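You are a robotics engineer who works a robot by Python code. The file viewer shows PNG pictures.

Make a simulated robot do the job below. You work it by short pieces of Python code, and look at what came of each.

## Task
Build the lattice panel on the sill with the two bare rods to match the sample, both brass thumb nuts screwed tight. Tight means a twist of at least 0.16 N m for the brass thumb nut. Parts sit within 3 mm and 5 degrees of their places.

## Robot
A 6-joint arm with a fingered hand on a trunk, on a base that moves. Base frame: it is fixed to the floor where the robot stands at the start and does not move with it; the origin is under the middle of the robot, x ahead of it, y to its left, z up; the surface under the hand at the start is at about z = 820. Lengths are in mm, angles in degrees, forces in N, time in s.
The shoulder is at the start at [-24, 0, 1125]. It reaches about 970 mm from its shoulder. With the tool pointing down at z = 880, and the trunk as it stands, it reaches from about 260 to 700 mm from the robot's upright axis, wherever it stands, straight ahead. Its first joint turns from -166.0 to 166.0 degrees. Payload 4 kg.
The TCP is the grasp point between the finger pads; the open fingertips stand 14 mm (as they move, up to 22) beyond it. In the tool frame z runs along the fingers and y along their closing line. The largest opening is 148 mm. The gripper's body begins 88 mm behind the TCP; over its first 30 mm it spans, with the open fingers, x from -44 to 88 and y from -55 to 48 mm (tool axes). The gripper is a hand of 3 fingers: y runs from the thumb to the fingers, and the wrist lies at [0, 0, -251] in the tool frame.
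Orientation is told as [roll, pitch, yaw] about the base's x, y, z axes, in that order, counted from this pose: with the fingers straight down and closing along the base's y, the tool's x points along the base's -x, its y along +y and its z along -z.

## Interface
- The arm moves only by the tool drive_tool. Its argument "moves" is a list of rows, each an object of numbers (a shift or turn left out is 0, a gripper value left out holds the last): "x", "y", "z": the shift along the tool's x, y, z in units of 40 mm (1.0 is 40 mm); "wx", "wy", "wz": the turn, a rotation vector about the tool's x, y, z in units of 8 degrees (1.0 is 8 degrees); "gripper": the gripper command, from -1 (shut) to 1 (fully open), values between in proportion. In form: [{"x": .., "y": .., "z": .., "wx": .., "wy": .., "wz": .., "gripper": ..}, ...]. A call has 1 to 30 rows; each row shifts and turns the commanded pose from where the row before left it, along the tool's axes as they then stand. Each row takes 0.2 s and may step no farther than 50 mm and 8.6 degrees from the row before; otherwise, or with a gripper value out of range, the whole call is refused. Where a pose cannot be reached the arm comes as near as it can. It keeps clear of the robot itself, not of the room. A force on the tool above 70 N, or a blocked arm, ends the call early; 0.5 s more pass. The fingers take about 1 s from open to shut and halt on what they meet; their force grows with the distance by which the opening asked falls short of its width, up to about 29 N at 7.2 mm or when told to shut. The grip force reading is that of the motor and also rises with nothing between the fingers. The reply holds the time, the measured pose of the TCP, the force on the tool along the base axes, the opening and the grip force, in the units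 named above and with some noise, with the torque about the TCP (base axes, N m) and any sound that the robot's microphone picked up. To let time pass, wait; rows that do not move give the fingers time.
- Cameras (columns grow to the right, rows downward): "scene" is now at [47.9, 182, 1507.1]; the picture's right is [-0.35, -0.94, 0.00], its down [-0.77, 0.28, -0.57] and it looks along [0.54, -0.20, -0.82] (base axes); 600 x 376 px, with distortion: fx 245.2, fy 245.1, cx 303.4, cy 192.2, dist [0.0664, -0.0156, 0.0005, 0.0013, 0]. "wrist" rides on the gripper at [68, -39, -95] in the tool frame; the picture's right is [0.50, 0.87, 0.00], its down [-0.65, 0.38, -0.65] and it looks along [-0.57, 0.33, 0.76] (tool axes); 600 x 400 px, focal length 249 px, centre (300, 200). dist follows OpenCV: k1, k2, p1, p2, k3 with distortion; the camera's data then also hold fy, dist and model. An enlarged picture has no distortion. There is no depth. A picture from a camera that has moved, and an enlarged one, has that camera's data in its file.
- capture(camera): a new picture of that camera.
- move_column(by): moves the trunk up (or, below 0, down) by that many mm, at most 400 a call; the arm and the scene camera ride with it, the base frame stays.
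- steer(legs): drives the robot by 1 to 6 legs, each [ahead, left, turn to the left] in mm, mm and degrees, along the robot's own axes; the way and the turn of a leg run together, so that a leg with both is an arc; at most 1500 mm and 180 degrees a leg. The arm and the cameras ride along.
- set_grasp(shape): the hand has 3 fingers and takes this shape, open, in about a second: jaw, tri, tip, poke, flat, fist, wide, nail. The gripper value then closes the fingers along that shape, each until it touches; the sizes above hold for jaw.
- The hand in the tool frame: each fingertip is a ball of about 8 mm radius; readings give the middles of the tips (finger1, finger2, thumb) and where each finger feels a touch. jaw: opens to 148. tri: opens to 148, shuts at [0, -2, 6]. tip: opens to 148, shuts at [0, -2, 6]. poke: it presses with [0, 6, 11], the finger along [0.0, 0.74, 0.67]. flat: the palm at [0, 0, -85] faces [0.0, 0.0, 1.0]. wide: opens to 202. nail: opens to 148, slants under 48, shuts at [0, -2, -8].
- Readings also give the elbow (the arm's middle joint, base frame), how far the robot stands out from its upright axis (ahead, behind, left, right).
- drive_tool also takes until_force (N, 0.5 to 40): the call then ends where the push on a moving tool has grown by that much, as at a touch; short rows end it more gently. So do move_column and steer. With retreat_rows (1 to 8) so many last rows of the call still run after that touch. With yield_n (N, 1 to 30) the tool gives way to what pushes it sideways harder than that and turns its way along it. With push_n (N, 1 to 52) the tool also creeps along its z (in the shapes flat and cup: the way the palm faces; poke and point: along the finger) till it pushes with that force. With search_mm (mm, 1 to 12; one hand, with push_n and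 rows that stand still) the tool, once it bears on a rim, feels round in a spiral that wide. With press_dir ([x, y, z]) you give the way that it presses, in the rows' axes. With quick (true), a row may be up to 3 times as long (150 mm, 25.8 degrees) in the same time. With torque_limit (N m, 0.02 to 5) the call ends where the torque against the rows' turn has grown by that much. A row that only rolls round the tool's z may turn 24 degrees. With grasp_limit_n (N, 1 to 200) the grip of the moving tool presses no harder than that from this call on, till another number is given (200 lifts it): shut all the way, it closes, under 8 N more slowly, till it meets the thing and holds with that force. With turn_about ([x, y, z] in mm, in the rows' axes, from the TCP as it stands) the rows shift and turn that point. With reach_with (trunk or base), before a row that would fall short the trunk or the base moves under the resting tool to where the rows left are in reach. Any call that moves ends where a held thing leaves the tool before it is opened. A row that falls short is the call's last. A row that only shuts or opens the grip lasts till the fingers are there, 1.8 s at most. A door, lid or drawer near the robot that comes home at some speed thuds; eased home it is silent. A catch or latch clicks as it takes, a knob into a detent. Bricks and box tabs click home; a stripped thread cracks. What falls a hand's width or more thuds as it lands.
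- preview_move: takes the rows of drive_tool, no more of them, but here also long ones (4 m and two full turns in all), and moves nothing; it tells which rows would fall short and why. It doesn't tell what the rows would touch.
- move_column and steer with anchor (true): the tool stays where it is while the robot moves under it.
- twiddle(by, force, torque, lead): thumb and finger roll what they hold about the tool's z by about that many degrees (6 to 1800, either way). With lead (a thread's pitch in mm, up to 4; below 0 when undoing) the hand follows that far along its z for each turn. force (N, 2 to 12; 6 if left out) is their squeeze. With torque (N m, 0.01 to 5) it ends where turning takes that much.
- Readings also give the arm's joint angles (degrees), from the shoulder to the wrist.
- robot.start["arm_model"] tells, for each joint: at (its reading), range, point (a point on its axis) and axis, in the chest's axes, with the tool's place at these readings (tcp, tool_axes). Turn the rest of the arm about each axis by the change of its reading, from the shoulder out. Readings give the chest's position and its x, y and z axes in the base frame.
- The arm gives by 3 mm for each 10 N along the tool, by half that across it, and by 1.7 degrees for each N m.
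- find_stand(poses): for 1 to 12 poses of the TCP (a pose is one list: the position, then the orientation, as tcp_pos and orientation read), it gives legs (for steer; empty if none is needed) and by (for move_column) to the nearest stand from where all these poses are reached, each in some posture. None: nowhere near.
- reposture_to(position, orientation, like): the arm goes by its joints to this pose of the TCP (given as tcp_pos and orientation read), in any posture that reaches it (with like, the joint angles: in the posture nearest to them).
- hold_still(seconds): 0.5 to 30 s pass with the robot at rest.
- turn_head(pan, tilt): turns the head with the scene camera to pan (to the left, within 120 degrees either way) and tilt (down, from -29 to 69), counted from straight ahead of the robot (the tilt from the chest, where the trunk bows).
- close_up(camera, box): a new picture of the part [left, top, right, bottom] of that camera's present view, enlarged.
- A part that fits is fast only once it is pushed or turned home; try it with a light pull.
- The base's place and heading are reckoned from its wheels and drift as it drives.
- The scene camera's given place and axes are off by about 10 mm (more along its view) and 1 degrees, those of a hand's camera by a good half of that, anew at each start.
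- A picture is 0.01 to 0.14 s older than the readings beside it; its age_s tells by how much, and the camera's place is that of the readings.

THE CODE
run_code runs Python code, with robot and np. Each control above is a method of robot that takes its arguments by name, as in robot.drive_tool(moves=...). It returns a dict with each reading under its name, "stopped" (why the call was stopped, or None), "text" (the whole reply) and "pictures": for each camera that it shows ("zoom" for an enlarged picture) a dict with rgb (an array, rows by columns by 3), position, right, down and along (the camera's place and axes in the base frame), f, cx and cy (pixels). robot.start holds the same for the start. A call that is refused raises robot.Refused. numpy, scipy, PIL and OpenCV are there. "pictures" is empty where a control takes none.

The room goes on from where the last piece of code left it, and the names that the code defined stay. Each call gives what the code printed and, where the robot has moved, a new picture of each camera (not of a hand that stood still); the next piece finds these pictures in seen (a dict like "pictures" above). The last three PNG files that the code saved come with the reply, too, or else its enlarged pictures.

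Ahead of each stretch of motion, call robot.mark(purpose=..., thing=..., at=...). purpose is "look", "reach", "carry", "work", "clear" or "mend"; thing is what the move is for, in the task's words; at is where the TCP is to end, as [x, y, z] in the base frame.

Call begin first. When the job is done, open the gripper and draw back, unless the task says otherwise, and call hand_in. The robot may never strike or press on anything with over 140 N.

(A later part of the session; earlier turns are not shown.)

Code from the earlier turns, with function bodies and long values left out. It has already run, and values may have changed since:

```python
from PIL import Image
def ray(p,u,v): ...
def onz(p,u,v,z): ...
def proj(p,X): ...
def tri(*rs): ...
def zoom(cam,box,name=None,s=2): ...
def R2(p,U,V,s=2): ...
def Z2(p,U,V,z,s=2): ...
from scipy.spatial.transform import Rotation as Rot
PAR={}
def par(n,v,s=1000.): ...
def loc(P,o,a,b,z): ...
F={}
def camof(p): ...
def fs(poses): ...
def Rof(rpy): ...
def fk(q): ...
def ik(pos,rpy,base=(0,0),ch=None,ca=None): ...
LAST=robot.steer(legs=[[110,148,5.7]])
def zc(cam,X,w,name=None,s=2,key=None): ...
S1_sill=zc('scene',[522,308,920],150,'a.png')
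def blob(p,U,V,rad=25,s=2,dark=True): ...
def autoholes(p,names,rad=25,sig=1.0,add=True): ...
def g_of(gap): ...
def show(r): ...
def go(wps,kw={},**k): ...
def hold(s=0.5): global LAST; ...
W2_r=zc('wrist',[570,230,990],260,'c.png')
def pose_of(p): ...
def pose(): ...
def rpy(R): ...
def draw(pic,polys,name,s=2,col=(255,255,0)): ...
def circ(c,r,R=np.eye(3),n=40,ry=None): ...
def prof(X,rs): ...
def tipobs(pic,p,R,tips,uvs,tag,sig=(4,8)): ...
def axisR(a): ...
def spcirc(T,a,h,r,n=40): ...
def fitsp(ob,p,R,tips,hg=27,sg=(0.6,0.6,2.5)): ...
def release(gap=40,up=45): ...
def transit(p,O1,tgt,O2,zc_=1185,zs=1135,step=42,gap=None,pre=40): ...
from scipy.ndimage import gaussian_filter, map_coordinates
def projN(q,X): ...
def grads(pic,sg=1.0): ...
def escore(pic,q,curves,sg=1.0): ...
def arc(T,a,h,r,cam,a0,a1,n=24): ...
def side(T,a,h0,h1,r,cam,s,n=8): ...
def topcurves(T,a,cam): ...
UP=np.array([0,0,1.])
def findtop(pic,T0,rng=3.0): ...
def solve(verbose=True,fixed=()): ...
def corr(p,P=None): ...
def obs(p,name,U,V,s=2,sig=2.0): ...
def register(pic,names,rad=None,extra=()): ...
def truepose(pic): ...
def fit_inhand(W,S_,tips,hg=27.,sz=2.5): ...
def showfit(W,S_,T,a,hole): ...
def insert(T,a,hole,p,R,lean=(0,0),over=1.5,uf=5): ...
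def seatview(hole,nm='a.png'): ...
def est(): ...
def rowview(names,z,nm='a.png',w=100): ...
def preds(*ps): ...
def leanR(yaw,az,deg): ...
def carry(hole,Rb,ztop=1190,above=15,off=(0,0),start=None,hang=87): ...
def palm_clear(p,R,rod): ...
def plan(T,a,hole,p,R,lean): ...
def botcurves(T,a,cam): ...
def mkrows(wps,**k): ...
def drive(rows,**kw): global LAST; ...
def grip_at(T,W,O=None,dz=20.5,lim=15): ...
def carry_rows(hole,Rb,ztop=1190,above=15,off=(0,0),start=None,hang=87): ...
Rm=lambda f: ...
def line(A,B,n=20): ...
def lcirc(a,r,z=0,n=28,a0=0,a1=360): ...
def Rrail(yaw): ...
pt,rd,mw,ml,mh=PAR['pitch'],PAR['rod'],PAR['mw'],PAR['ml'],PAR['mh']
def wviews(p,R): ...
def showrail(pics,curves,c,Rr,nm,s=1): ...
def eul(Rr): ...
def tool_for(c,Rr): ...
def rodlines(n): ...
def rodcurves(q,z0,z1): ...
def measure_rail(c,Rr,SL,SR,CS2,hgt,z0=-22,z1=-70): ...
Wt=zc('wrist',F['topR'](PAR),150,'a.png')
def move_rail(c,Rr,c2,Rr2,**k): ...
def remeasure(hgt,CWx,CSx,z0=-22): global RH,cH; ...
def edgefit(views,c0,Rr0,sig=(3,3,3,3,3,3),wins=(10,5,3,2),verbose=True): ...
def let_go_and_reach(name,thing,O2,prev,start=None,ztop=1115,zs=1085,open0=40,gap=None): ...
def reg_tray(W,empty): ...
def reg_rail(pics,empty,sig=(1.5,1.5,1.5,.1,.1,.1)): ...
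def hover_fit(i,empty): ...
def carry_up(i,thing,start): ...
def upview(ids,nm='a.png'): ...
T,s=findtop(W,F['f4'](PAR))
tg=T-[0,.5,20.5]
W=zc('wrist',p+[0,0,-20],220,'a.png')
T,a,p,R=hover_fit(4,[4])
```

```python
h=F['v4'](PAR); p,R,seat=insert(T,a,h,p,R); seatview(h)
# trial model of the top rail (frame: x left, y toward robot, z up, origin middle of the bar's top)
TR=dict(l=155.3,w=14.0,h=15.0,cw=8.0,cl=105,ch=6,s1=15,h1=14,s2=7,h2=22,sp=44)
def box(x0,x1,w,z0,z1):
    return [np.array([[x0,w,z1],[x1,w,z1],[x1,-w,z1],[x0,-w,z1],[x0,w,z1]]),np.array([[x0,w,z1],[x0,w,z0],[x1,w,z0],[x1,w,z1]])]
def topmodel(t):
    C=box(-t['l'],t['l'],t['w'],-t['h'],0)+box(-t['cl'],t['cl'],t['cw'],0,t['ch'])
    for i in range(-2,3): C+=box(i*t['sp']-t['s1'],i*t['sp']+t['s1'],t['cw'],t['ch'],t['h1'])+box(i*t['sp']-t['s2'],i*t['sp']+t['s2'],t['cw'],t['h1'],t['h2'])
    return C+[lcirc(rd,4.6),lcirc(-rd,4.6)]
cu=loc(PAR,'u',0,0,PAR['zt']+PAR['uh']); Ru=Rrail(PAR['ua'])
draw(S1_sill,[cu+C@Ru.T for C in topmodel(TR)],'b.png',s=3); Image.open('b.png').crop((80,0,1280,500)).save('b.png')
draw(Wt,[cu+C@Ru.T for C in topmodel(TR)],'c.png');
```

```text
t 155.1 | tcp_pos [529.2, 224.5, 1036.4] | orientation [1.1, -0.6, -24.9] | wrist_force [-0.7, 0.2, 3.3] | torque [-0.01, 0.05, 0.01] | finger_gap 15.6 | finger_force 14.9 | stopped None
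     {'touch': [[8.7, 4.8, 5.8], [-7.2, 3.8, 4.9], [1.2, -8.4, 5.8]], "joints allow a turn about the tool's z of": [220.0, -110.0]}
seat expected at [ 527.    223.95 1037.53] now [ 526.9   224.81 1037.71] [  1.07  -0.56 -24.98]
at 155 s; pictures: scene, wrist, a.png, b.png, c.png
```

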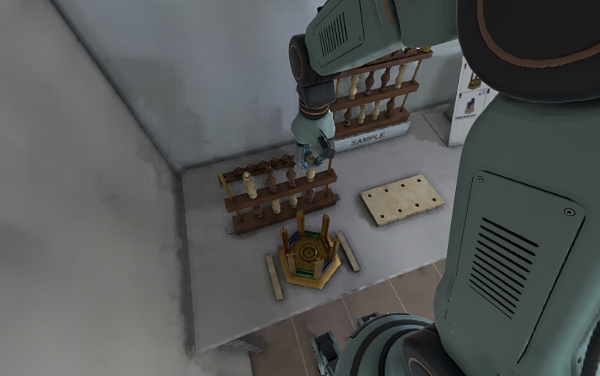

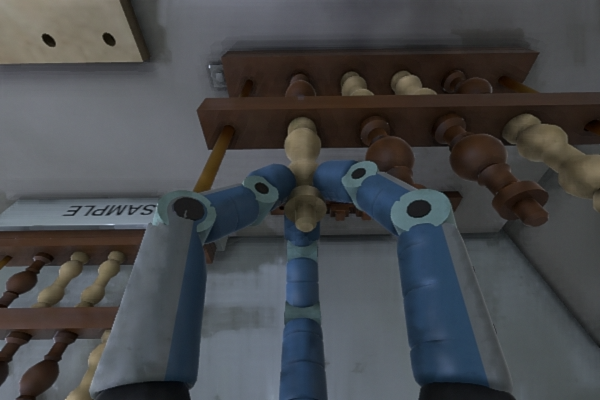

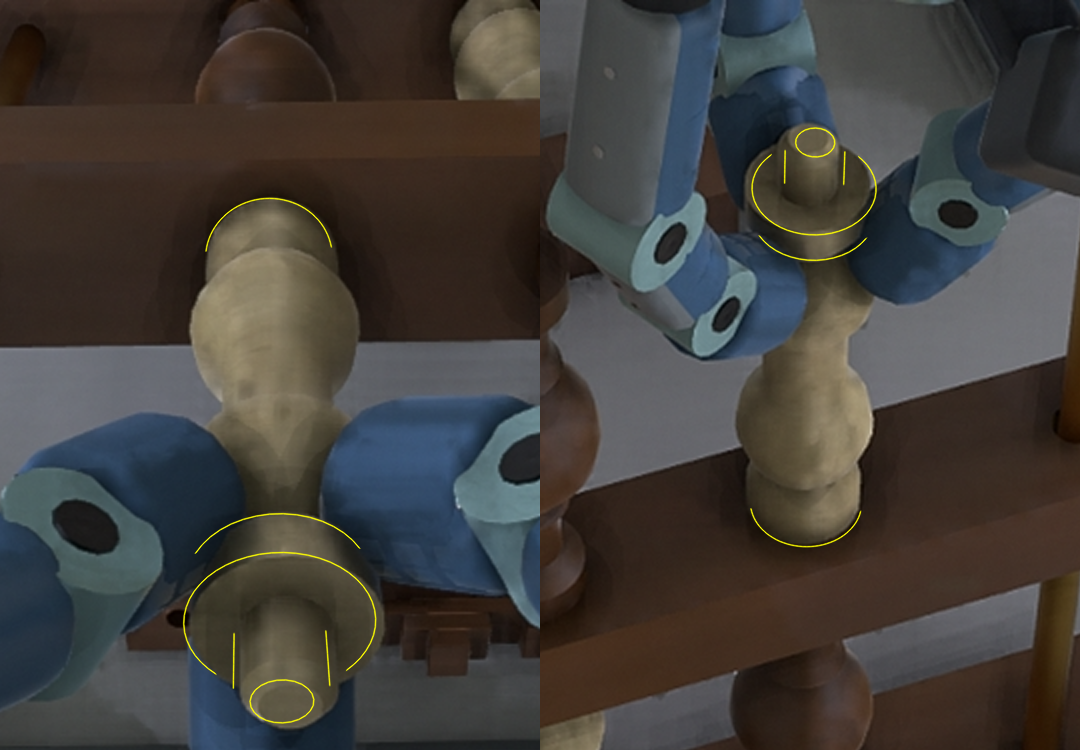

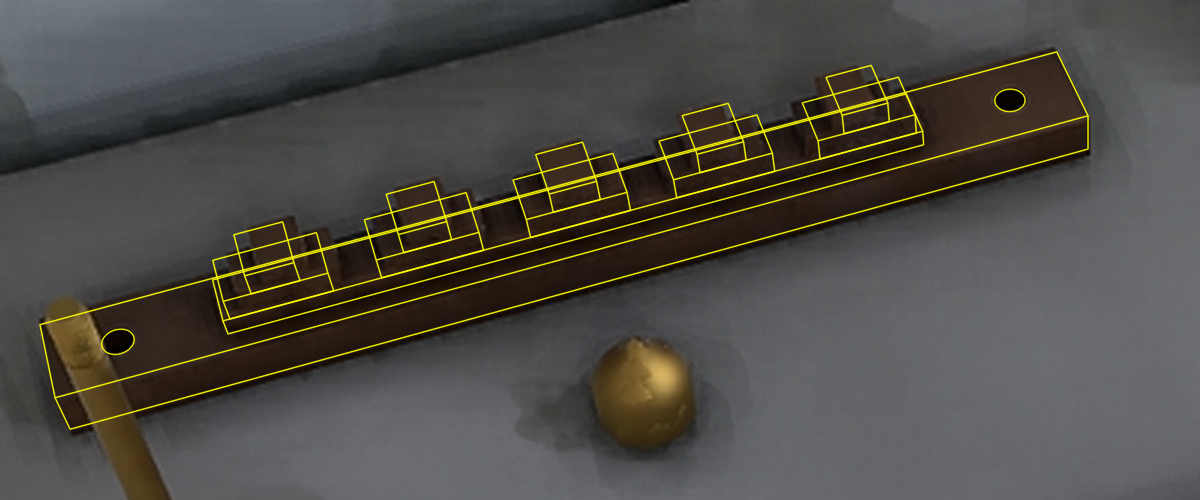

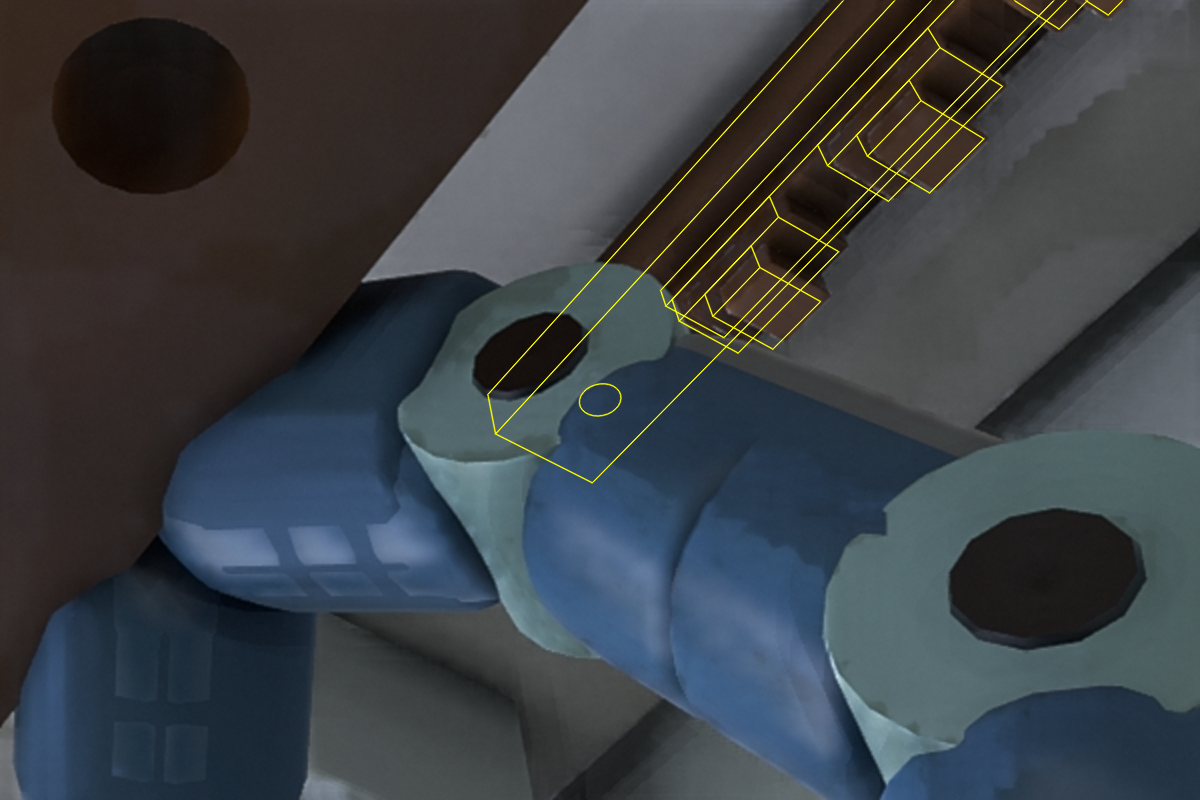

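```python
zt=PAR['zt']; nrm=np.array([np.cos(np.radians(5.4)),np.sin(np.radians(5.4)),0])
for q,uv in ((W2_r,(100,449)),(W2_r,(1100,447)),(S1_sill,(0,129)),(S1_sill,(510,2)),(Wt,(980,432))): X=Z2(corr(q),*uv,zt); print(X,'from rail',(X-cu)@nrm)
p,R=est(); S_=zc('scene',p+[0,0,200],190)
wr=p+R@[0,0,-251]
draw(S_,[circ(wr,50),circ(wr,60),circ(wr+[0,0,-50],50),circ(wr+[0,0,-90],40),[wr]],'a.png')
ch=np.array(LAST['chest position']); ca=np.array(LAST['chest axes']).T
for nm,pos,o in (('top',[719,347,854],[0,0,-84.3]),('tophi',[719,347,1130],[0,0,-84.3]),('tophi2',[660,340,1150],[0,0,-84.3]),('nut',[648,337,845],[0,0,-84.3])):
    q,e=ik(pos,o,ch=ch,ca=ca); qq=np.zeros(7); qq[[0,1,3,4,5,6]]=q; pts=[ch+ca@x for x in fk(qq)[2]]; print(nm,q,e,'elbow',pts[3],'forearm',pts[4],'wrist',pts[5])
print(zc('scene',[720,100,1000],140,'b.png')['f'])
```

```text
[818.89 183.43 823.52] from rail 89.20400128942799
[775.84 603.3  823.52] from rail 85.86186282790416
[786.3  538.71 823.52] from rail 90.19639461853112
[807.3  299.44 823.52] from rail 88.58455646554211
[814.66 251.58 823.52] from rail 91.40870509370026
top [-12.  58.  55.  -2.  60.  12.] 0.0 elbow [ 416.41  252.87 1247.06] forearm [ 525.4   288.21 1223.9 ] wrist [ 717.56  352.77 1105.02]
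tophi [-12.  50.  24.  -2.  98.  12.] 0.0 elbow [ 397.45  245.43 1295.44] forearm [ 496.64  275.42 1349.52] wrist [ 718.37  344.94 1384.65]
tophi2 [-13.  32.  55.  -2.  85.  13.] 0.0 elbow [ 331.39  225.88 1391.04] forearm [ 438.86  261.2  1420.48] wrist [ 660.72  336.59 1402.58]
nut [-13.  48.  79.  -2.  46.  14.] 0.0 elbow [ 390.06  248.31 1307.21] forearm [ 489.63  283.47 1257.09] wrist [ 647.23  341.79 1092.82]
1060.8
at 155 s; pictures: a.png, b.png
```

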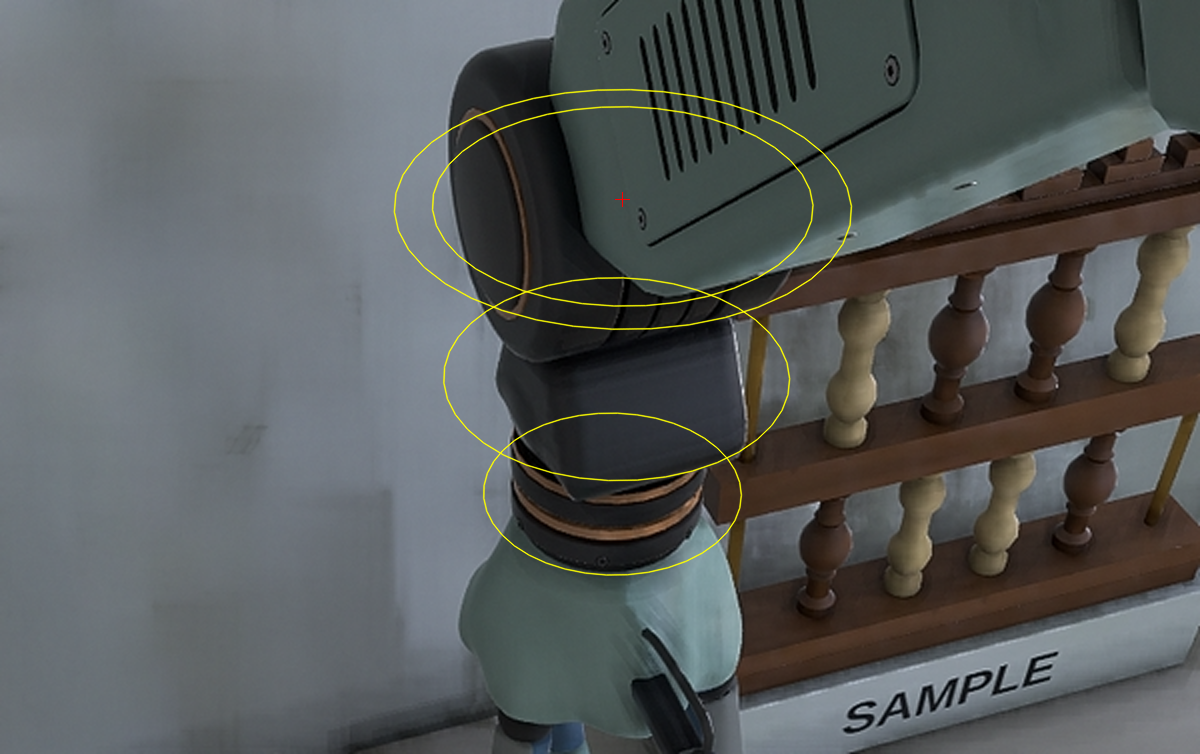

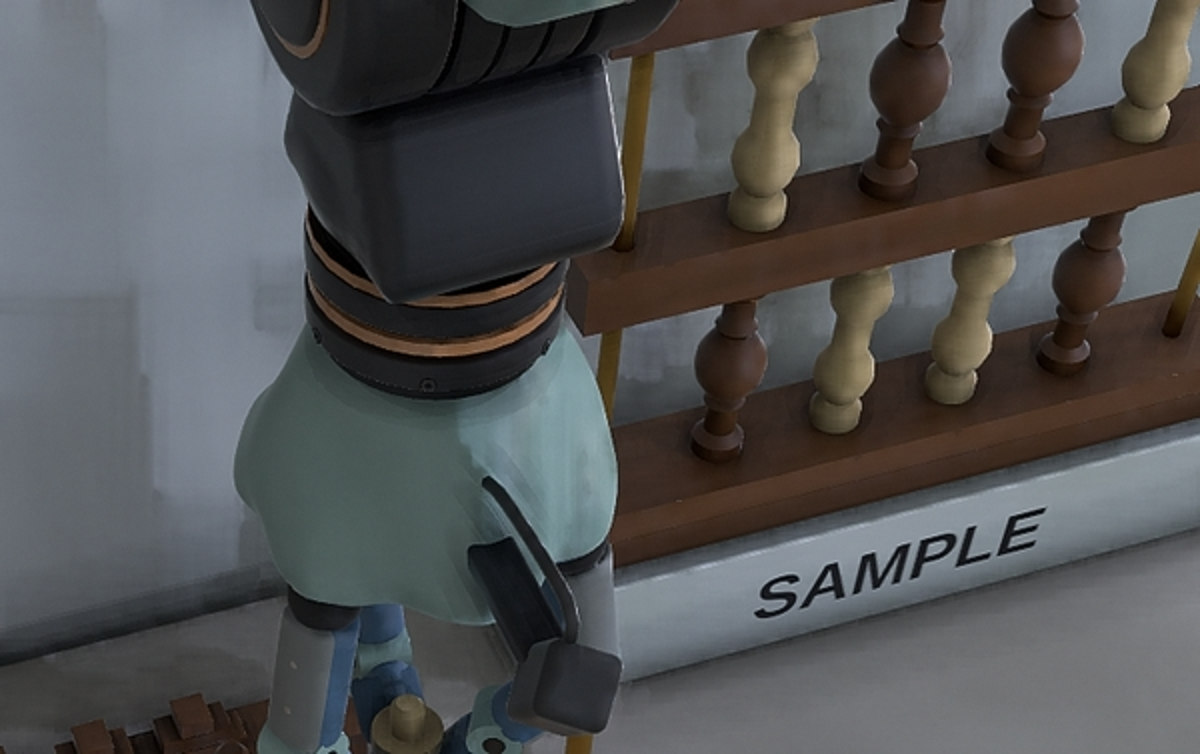

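```python
p,R=est()
robot.mark(purpose='clear',thing='last light spindle',at=[float(p[0]),float(p[1]),1100.])
drive([{'gripper':g_of(40)}])
Ou=[0,0,PAR['ua']-180]; gu=cu+Ru@[0,-5,15]; print(gu)
robot.mark(purpose='reach',thing='top rail',at=[float(x) for x in gu])
Rm=lambda f: Rof([0,0,-24.9+(Ou[2]+24.9)*f])
w=[([p[0],p[1],1100],R),([p[0]+30,p[1]+18,1118],Rm(.15)),([660,315,1095],Rm(.8)),([gu[0]-3,gu[1]-2,980],Rm(1)),([gu[0],gu[1],900],Rm(1))]
rows=mkrows(w,step=36,start=(p,R),gap=48,gfrac=(.4,.7)); print(len(rows),robot.preview_move(moves=rows)['text'])
drive(rows); p,R=est(); print(p,rpy(R),LAST['fingertips'],LAST['chest position'])
TR=dict(l=155.3,w=15.0,h=15.5,cw=8.0,cl=105,ch=6,s1=15,h1=14,s2=7,h2=22,sp=42)
W=zc('wrist',cu+Ru@[-20,0,10],330); draw(W,[cu+C@Ru.T for C in topmodel(TR)],'b.png'); Image.fromarray(W['rgb']).resize((1200,800),Image.BICUBIC).save('c.png')
upview([1,2,3,4]);
```

```text
t 156.6 | tcp_pos [529.2, 224.5, 1036.3] | orientation [1.1, -0.6, -24.9] | wrist_force [0.2, 0.0, 0.4] | torque [0.01, 0.0, 0.0] | finger_gap 39.9 | finger_force 0.0 | stopped None
     {'mean force': [-0.32, -0.08, 0.53], "joints allow a turn about the tool's z of": [220.0, -110.0]}
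[718.86 346.87 853.54]
16 every row is in reach
fingertips at the last pose, as now bent (base frame): [[730.0, 373.0, 891.0], [735.0, 325.0, 891.0], [691.0, 345.0, 891.0]]
t 160.3 | tcp_pos [718.6, 346.4, 895.3] | orientation [-0.1, -0.2, -84.2] | wrist_force [0.1, 0.5, 0.3] | torque [0.0, 0.0, 0.01] | finger_gap 46.3 | finger_force 0.1 | stopped None
     {"joints allow a turn about the tool's z of": [160.0, -180.0]}
[719.04 345.99 895.68] [ -0.07  -0.22 -84.21] [[27.3, 16.6, 6.0], [-27.5, 16.3, 6.7], [-0.4, -31.8, 6.8]] [46.5, 145.2, 1129.9]
at 160 s; pictures: scene, wrist, b.png, c.png, a.png
```

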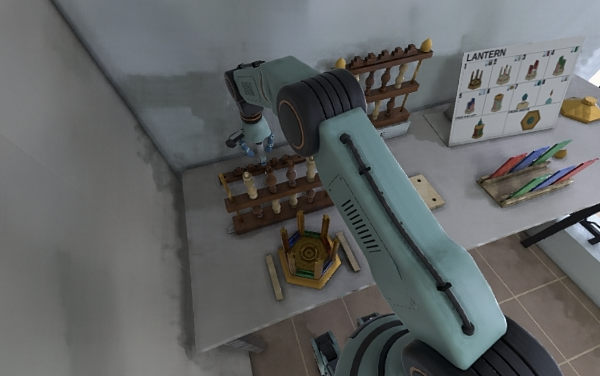

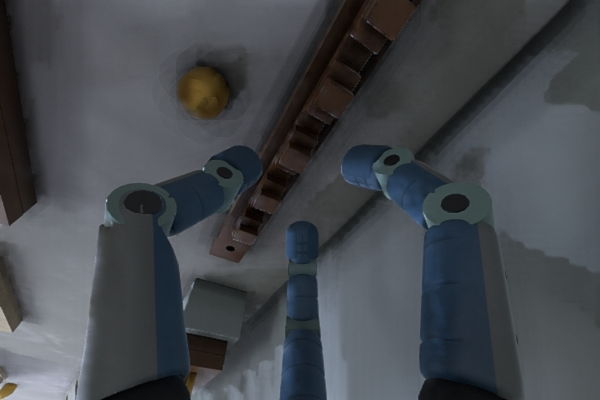

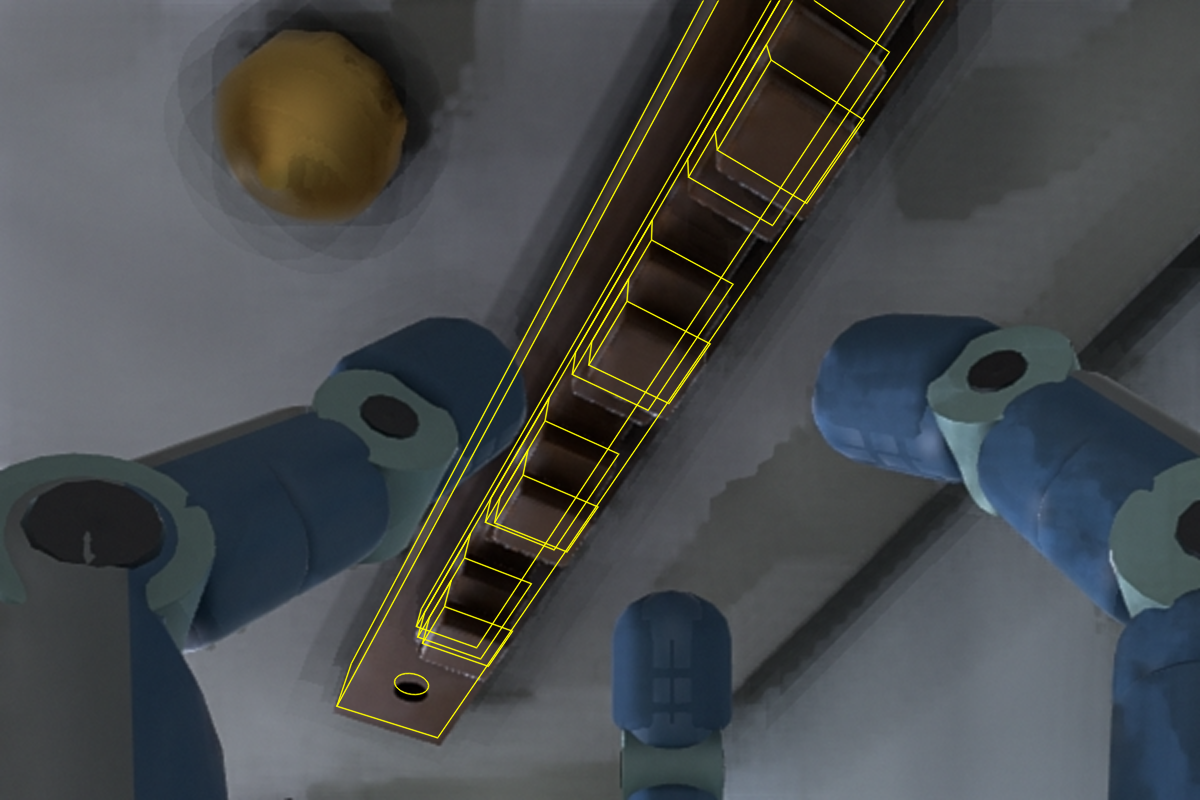

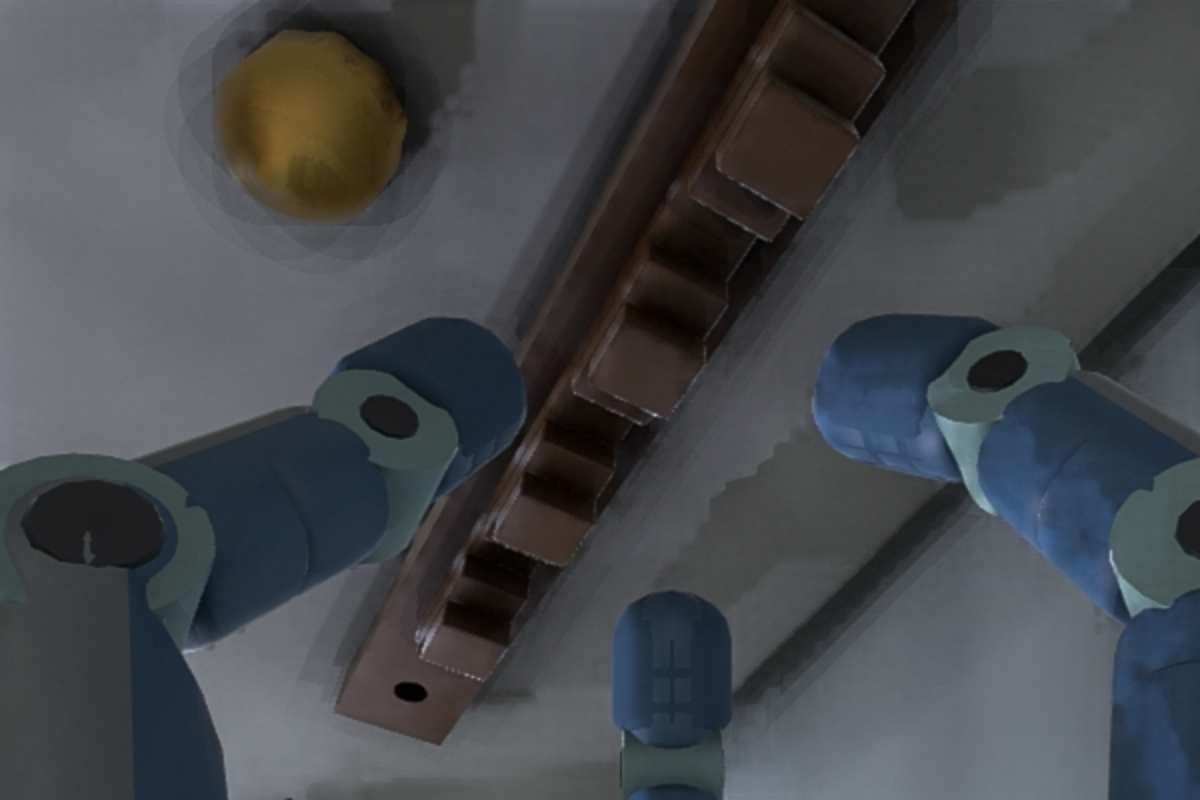

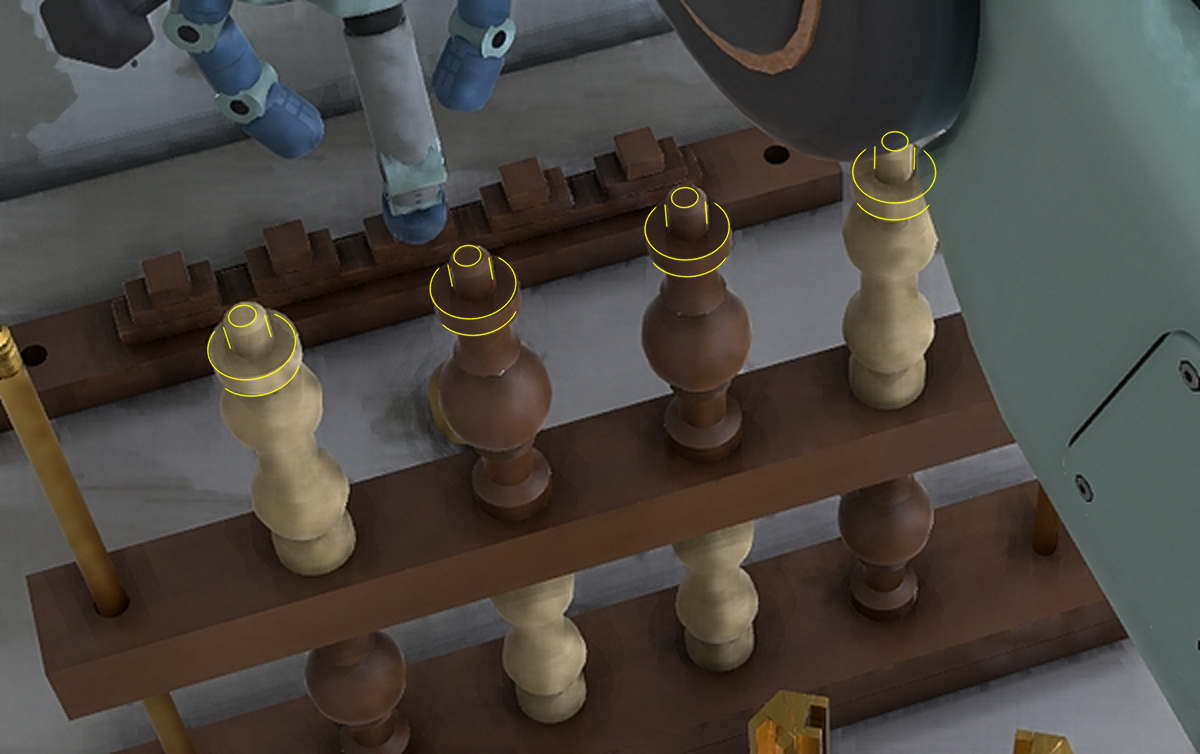

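```python
S_=zc('scene',loc(PAR,'s',0,0,1000),120)
for k_,v_ in dict(l=155.3,w=15.0,cw=8.0,s1=15,h1=14,s2=7,h2=22,sp=42).items(): par('U'+k_,v_,3)
def uf(i,sx,sy,step):
    n=f'U{i}{sx}{sy}{step}'
    F[n]=lambda P: loc(P,'u',i*P['Usp']+sx*P['Us%d'%step],-sy*P['Ucw'],P['zt']+P['uh']+P['Uh%d'%step]); return n
for i,sx,sy,st,uv in [(1,1,-1,2,(860,138)),(1,-1,-1,2,(803,218)),(1,-1,1,2,(715,167)),(0,1,-1,2,(706,352)),(0,-1,-1,2,(666,418)),(0,-1,1,2,(587,378)),(-1,-1,-1,2,(565,567)),(-1,-1,1,2,(493,535)),(-2,-1,-1,2,(483,680)),(-2,-1,1,2,(420,655)),(1,1,-1,1,(886,73)),(1,-1,-1,1,(769,242)),(1,-1,1,1,(689,195))]: obs(W,uf(i,sx,sy,st),*uv,sig=3)
for i,cs_ in {2:[(143,261),(180,253),(189,281),(151,290)],1:[(263,228),(300,219),(310,246),(273,256)],-1:[(498,166),(534,157),(545,183),(508,192)],-2:[(615,135),(651,127),(663,152),(626,160)]}.items():
    for (sx,sy),uv in zip(((1,-1),(-1,-1),(-1,1),(1,1)),cs_): obs(S_,uf(i,sx,sy,2),*uv,sig=2.5)
for n,sx,sy in (('UnR',-1,1),('UfR',-1,-1)): F[n]=lambda P,sx=sx,sy=sy: loc(P,'u',sx*P['Ul'],-sy*P['Uw'],P['zt']+P['uh'])
F['UnRb']=lambda P: loc(P,'u',-P['Ul'],-P['Uw'],P['zt'])
obs(W,'UnR',336,711); obs(W,'UfR',440,744); obs(W,'topR',410,692); obs(S_,'topR',776,154.5); obs(S_,'UnRb',842,203); obs(S1_sill,'UfR',757,31); obs(S1_sill,'UnRb',780,103); obs(S1_sill,'UnR',780,79)
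Wn=zc('wrist',F['n1t'](PAR),110,'c.png'); Wsl=zc('wrist',F['sillc_farRbot'](PAR),130,'b.png'); preds(Wn,Wsl)
keep={k_:PAR[k_] for k_ in PAR}
solve()
cu=loc(PAR,'u',0,0,PAR['zt']+PAR['uh']); Ru=Rrail(PAR['ua'])
TR.update({k_:PAR['U'+k_] for k_ in ('l','w','cw','s1','h1','s2','h2','sp')}); TR['h']=PAR['uh']
draw(W,[cu+C@Ru.T for C in topmodel(TR)],'a.png'); print(truepose(W)[0])
```

```text
{'n1t': [600, 400]}
{'sillc_farR': [75, 612], 'sillc_farRbot': [334, 400]}
stx=-2.81±0.85, srx=-0.34±0.08, sty=5.46±1.27, sry=-0.66±0.06, stz=0.29±1.32, srz=-0.18±0.06, wtx=-0.58±0.26, wrx=-0.00±0.06, wty=-1.85±0.82, wry=-0.39±0.06, wtz=-8.56±1.07, wrz=0.24±0.06, zt=823.63±1.34, sx=518.41±0.37, sy=305.58±0.34, sa=95.30±0.07, sh=29.23±0.28, pitch=54.07±0.07, rod=135.17±0.17, rodh=223.05±0.45, sl=159.86±0.21, sw=24.77±0.11, tx=471.92±0.41, ty=-60.60±0.35, ta=95.35±0.08, tp=60.04±0.11, tr=39.97±0.10, th=19.41±0.43, sp=96.14±0.33, tl=115.02±0.21, tw=60.05±0.17, ux=713.84±0.52, uy=345.88±0.50, ua=95.67±0.11, uh=15.58±0.47, mx=306.26±0.53, my=-175.34±0.51, ma=95.32±0.10, mh=23.56±0.33, ml=155.23±0.28, mw=16.04±0.15, n1x=648.08±1.55, n1y=336.96±0.64, n2x=510.34±1.82, n2y=-666.40±2.60, nh=35.95±1.57, standAx=-0.34±0.61, standAy=-0.23±0.76, standAa=0.01±0.06, fd=3.20±0.49, thx=503.21±0.45, thy=32.78±0.39, ox=324.37±0.61, oy=-225.69±0.58, oa=95.47±0.11, Ul=154.85±0.47, Uw=15.69±0.37, Ucw=7.58±0.15, Us1=14.94±0.34, Uh1=14.98±1.14, Us2=6.79±0.16, Uh2=23.15±0.56, Usp=41.99±0.15
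rms 0.5381832389185012 cost 84.63706075188983
{'w0': [0.0, 1.1, 0.4], 'w1': [-0.0, -0.2, 0.1], 'w2': [0.2, 0.1, 0.2], 'w3': [0.6, 0.7, -0.1], 'w4': [0.0, -0.1, -0.0], 'w5': [-0.3, -0.2, -0.2], 'w6': [0.6, -0.3, 0.4], 'w8': [1.4, -0.7, 0.2], 'w9': [-0.7, 0.3, -0.3]}
[718.83 346.59 895.6 ]
at 160 s; pictures: c.png, b.png, a.png
```

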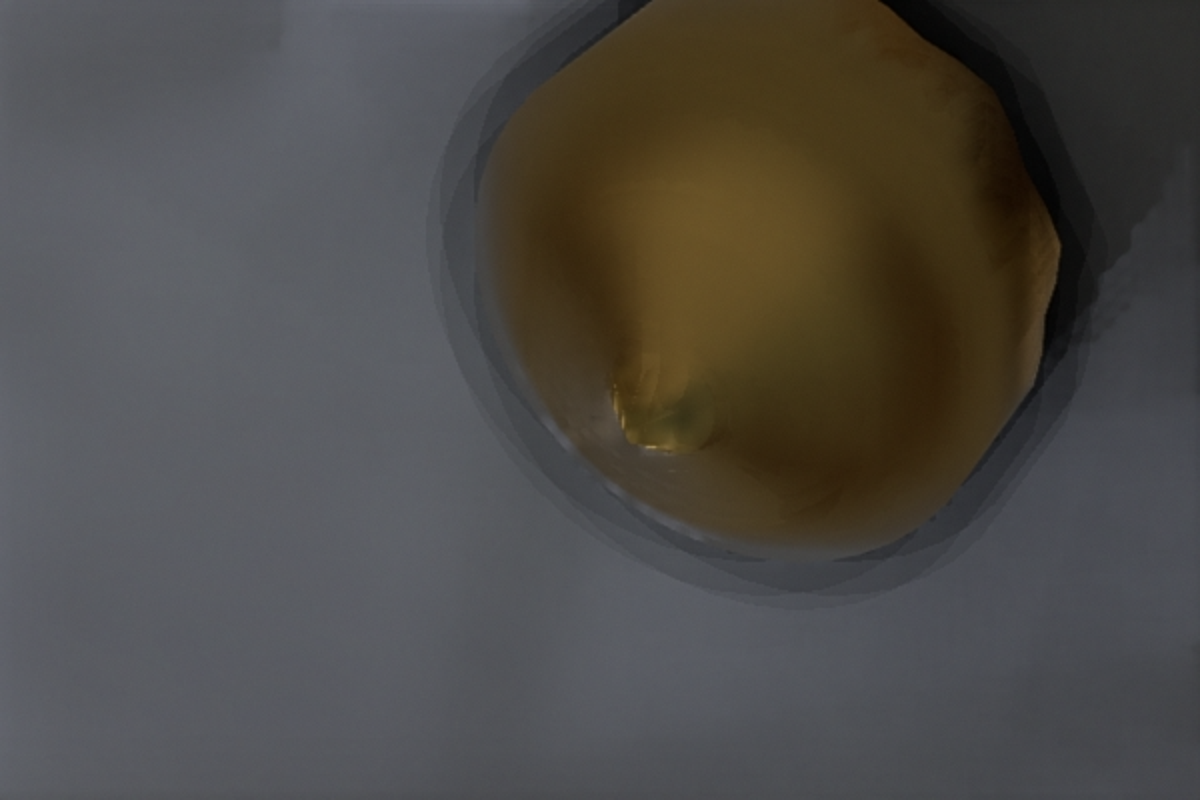

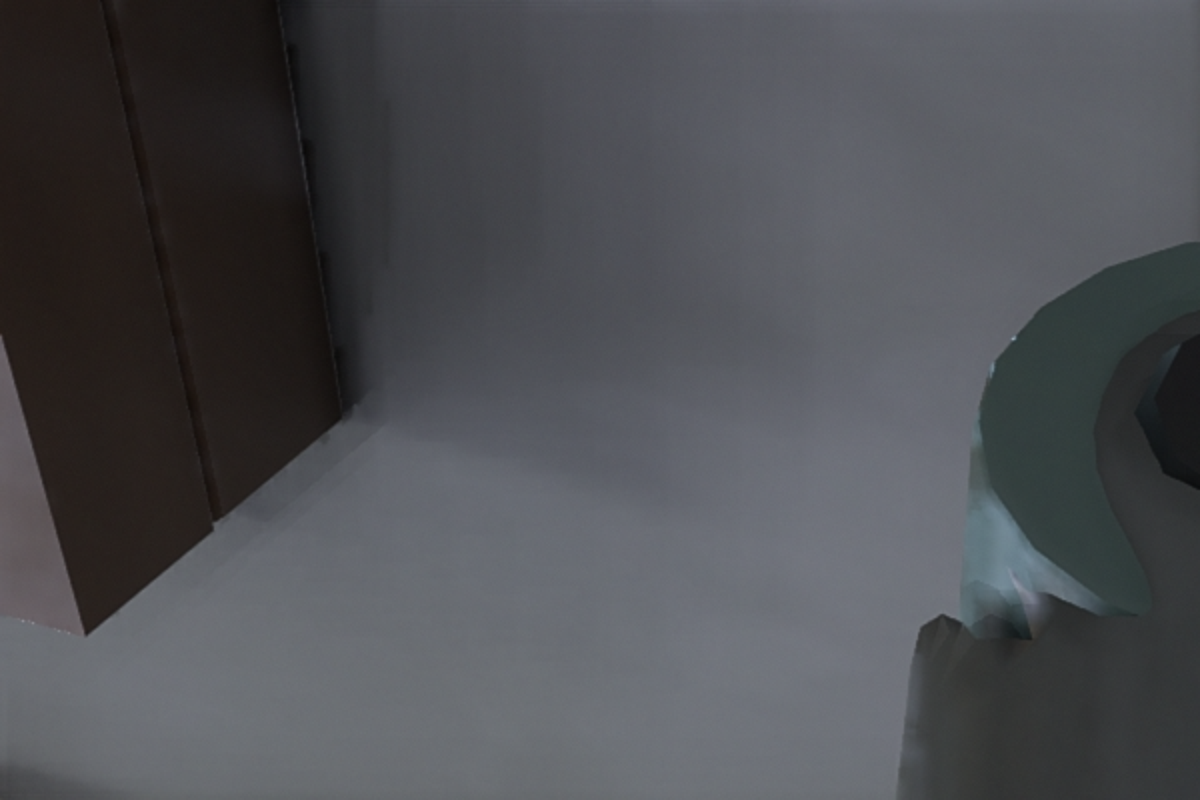

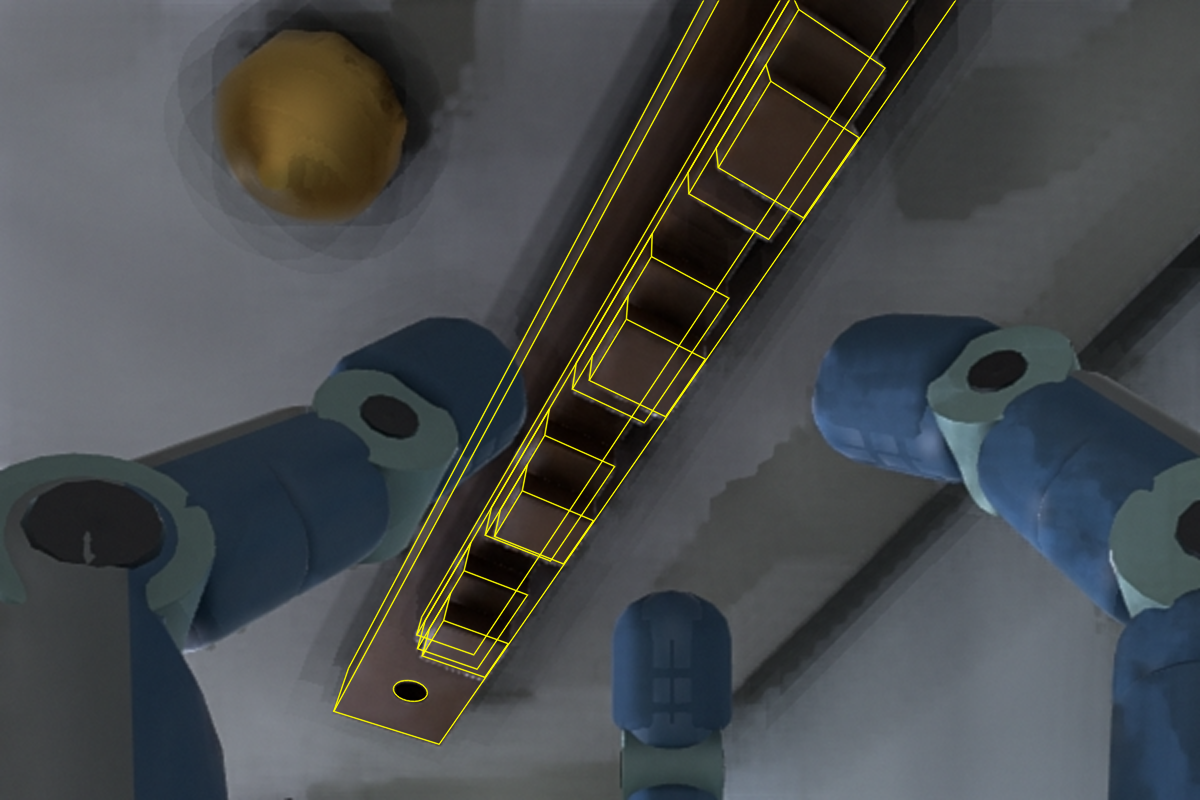

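```python
obs(Wn,'n1t',635,437,sig=12); obs(Wsl,'sillc_farR',86,636,sig=5); obs(Wsl,'sillc_farRbot',343,417,sig=5); solve(False)
cu=loc(PAR,'u',0,0,PAR['zt']+PAR['uh']); Ru=Rrail(PAR['ua']); gu=cu+Ru@[0,-5,15.3]
p,R=truepose(W); print(p,gu,F['n1t'](PAR))
drive(mkrows([(gu+[0,0,12],R)],step=10,ease=False,start=(p,R))+mkrows([(gu,R)],step=4,ease=False,start=(gu+[0,0,12],R)),until_force=3)
p,R=est(); print(p-gu)
def CT(t,ids=(2,1,0,-1,-2)):
    C=[]
    for i in ids:
        x0,x1,w_,z=i*t['sp']-t['s2'],i*t['sp']+t['s2'],t['cw'],t['h2']
        C+=[line([x0,w_-1,z],[x0,-w_+1,z],8),line([x1,w_-1,z],[x1,-w_+1,z],8),line([x0+1,-w_,z],[x1-1,-w_,z],6),line([x0+1,w_,z],[x1-1,w_,z],6)]
    return C
def CWtop(t): return CT(t)+[lcirc(-rd,4.6),line([-t['l'],t['w']-2,0],[-t['l'],-t['w']+2,0],10),line([85,t['w'],0],[22,t['w'],0]),line([-30,t['w'],0],[-t['l']+3,t['w'],0]),line([85,t['w'],-t['h']],[22,t['w'],-t['h']]),line([-115,-t['w'],0],[-t['l']+2,-t['w'],0],10)]
CWt=CWtop(TR)
def wviews(p,R): return [zc('wrist',p+R@[x_,-5,5],w_) for x_,w_ in ((62,250),(5,230),(-100,170))]
Ws=wviews(p,R); pc,Rc=pose_of(Ws[0])
c,Rr=edgefit([(q,CWt) for q in Ws],cu,Ru,sig=(2,2,2,.3,.3,.5)); print('rail in tool',Rc.T@(c-pc),eul(Rr)); showrail(Ws,CWt,c,Rr,'a.png')
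```

```text
[718.92 346.3  895.67] [718.62 346.33 854.51] [649.1  336.93 858.62]
t 162.5 | tcp_pos [719.9, 347.4, 855.7] | orientation [-0.1, -0.2, -84.2] | wrist_force [-0.2, 0.4, 0.7] | torque [0.0, 0.03, 0.04] | finger_gap 46.3 | finger_force 0.0 | stopped None
     {"joints allow a turn about the tool's z of": [160.0, -180.0]}
[0.38 0.85 1.75]
  fit dx [-1.22  0.99  2.8  -0.37 -0.51  0.04] median res px 0.5 n 276
rail in tool [ 0.48 -5.64 14.81] [-0.37 -0.51 95.7 ]
at 163 s; pictures: scene, wrist, a.png
```

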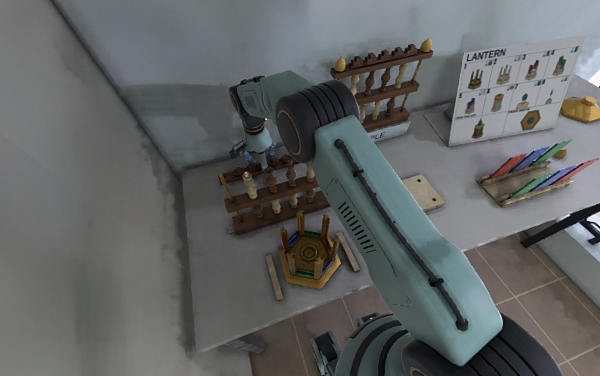

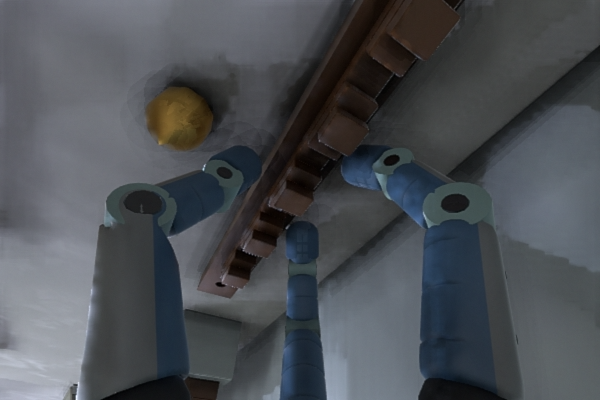

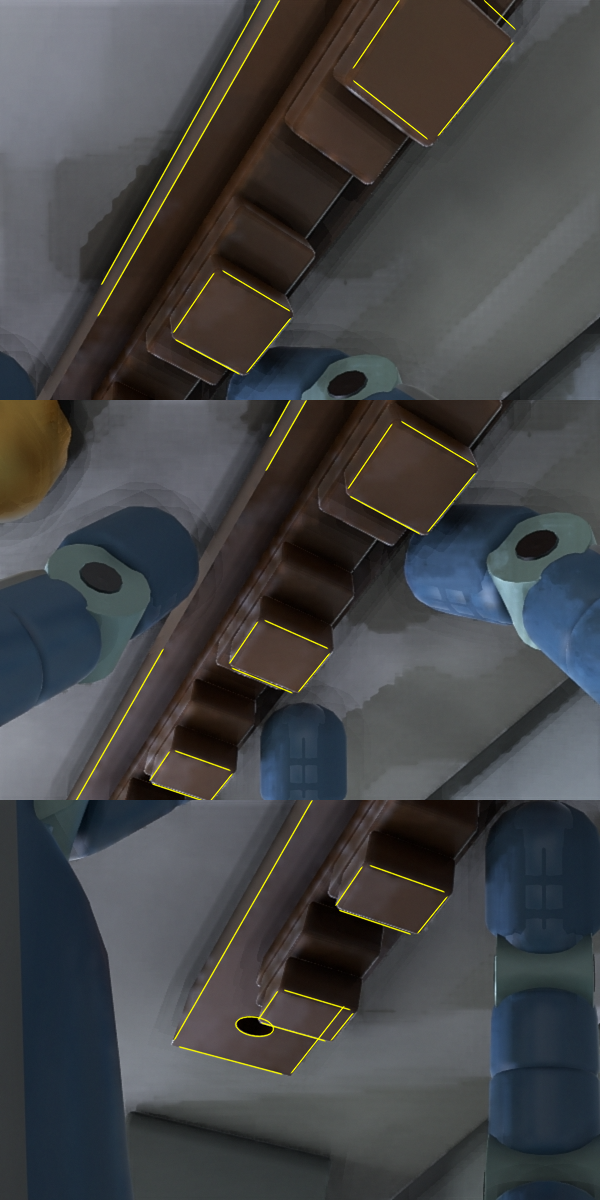

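```python
t=TR
Cbar=[lcirc(-rd,4.6),line([-t['l'],t['w']-2,0],[-t['l'],-t['w']+2,0],10),line([85,t['w'],0],[22,t['w'],0]),line([-30,t['w'],0],[-t['l']+3,t['w'],0],40),line([85,t['w'],-t['h']],[22,t['w'],-t['h']]),line([-140,-t['w'],0],[-t['l']+2,-t['w'],0],8)]
def CT2(t,ids=(2,1,0,-1,-2)):
    C=[]
    for i in ids:
        x0,x1,w_,z=i*t['sp']-t['s2'],i*t['sp']+t['s2'],t['cw'],t['h2']
        C+=[line([x0,w_-1.5,z],[x0,-w_+1.5,z],10),line([x0+1.5,-w_,z],[x1-1.5,-w_,z],10)]
    return C
cref,Rref=edgefit([(q,Cbar+CT2(t)) for q in Ws],cu+[0,0,1.5],Ru,sig=(2,2,2,.02,.02,.3)); print(cref-cu,eul(Rref),'in tool',Rc.T@(cref-pc))
def snap(pic,curves,c,Rr,win=4):
    q=corr(pic); gx,gy=grads(pic,1.0); H,Wd=pic['rgb'].shape[:2]; out=[]
    for C in curves:
        X=c+C@Rr.T; uv=projN(q,X); t_=np.gradient(uv,axis=0); t_/=np.linalg.norm(t_,axis=1)[:,None]+1e-9; n=np.c_[t_[:,1],-t_[:,0]]
        s=np.arange(-win,win+.01,.2); pts=uv[:,None]+s[None,:,None]*n[:,None]; co=[pts[...,1]-.5,pts[...,0]-.5]
        e=np.sqrt(sum((map_coordinates(gx[c_],co,order=1)*n[:,0:1]+map_coordinates(gy[c_],co,order=1)*n[:,1:2])**2 for c_ in range(3)))
        j=e.argmax(1); ok=(e.max(1)>.03)&(j>0)&(j<len(s)-1)&(uv[:,0]>5)&(uv[:,0]<Wd-5)&(uv[:,1]>5)&(uv[:,1]<H-5)
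        if ok.sum()<5: continue
        idx=np.arange(len(C))[ok]; off=s[j][ok]
        if len(C)!=28: off=np.polyval(np.polyfit(idx,off,1),idx) if np.std(off)<1.2 else np.full(len(idx),np.median(off))
        else: off=0*off
        zc_=(X[ok]-q['position'])@q['along']; d=(n[ok,0:1]*q['right']+n[ok,1:2]*q['down'])*(off*zc_/q['f'])[:,None]
        out.append(C[ok]+d@Rr)
    return out
CREF=[snap(q,Cbar+CT2(t),cref,Rref) for q in Ws]
c_,R_=edgefit(list(zip(Ws,CREF)),cref+[.3,.3,.3],Rref); print('self check',c_-cref,eul(R_))
cH=Rc.T@(cref-pc); RH=Rc.T@Rref
drive([{'gripper':-1},{'z':0.}],grasp_limit_n=20); print(LAST['fingertips'])
def wfit(nm='a.png'):
    global cH,RH
    p,R=pose(); Ws=wviews(p,R); pc,Rc=pose_of(Ws[0])
    c,Rr=edgefit(list(zip(Ws,CREF)),pc+Rc@cH,Rc@RH,sig=(3,3,3,5,3,3),wins=(12,6,3,2)); print('change in hand',Rc.T@(c-pc)-cH,np.degrees(Rot.from_matrix(RH.T@Rc.T@Rr).as_rotvec()),'rail',c,eul(Rr))
    cH=Rc.T@(c-pc); RH=Rc.T@Rr
    if nm: Image.fromarray(np.vstack([draw(q,[c+C@Rr.T for C in Cs],nm,s=1) for q,Cs in zip(Ws,CREF)])).save(nm)
    return c,Rr
c,Rr=wfit()
```

```text
fit dx [-0.77  0.18  0.34  0.02 -0.01 -0.17] median res px 0.42 n 239
[-0.77  0.18  1.84] [ 0.02 -0.01 95.49] in tool [-0.37 -5.28 15.78]
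  fit dx [-0.31 -0.3  -0.29 -0.01 -0.    0.  ] median res px 0.2 n 236
self check [-0.01 -0.    0.01] [ 0.01 -0.01 95.5 ]
t 164.1 | tcp_pos [720.0, 347.4, 855.3] | orientation [-0.1, -0.2, -84.2] | wrist_force [-0.3, 0.5, 0.0] | torque [0.0, -0.02, 0.04] | finger_gap 18.9 | finger_force 19.8 | stopped None
     {'mean force': [-0.26, 0.13, 0.18], 'touch': [[3.4, 4.8, 4.5], None, [0.4, -13.6, 4.3]], "joints allow a turn about the tool's z of": [160.0, -180.0]}
[[6.1, 8.1, 2.5], [-6.4, 7.8, 2.0], [-0.2, -17.9, 5.3]]
  fit dx [ 0.4  -0.1   1.44 -3.69  0.01  0.08] median res px 0.21 n 221
change in hand [-0.14  0.38 -1.44] [-3.69  0.01  0.08] rail [713.26 345.92 842.09] [-3.67  0.01 95.57]
at 164 s; pictures: scene, wrist, a.png
```

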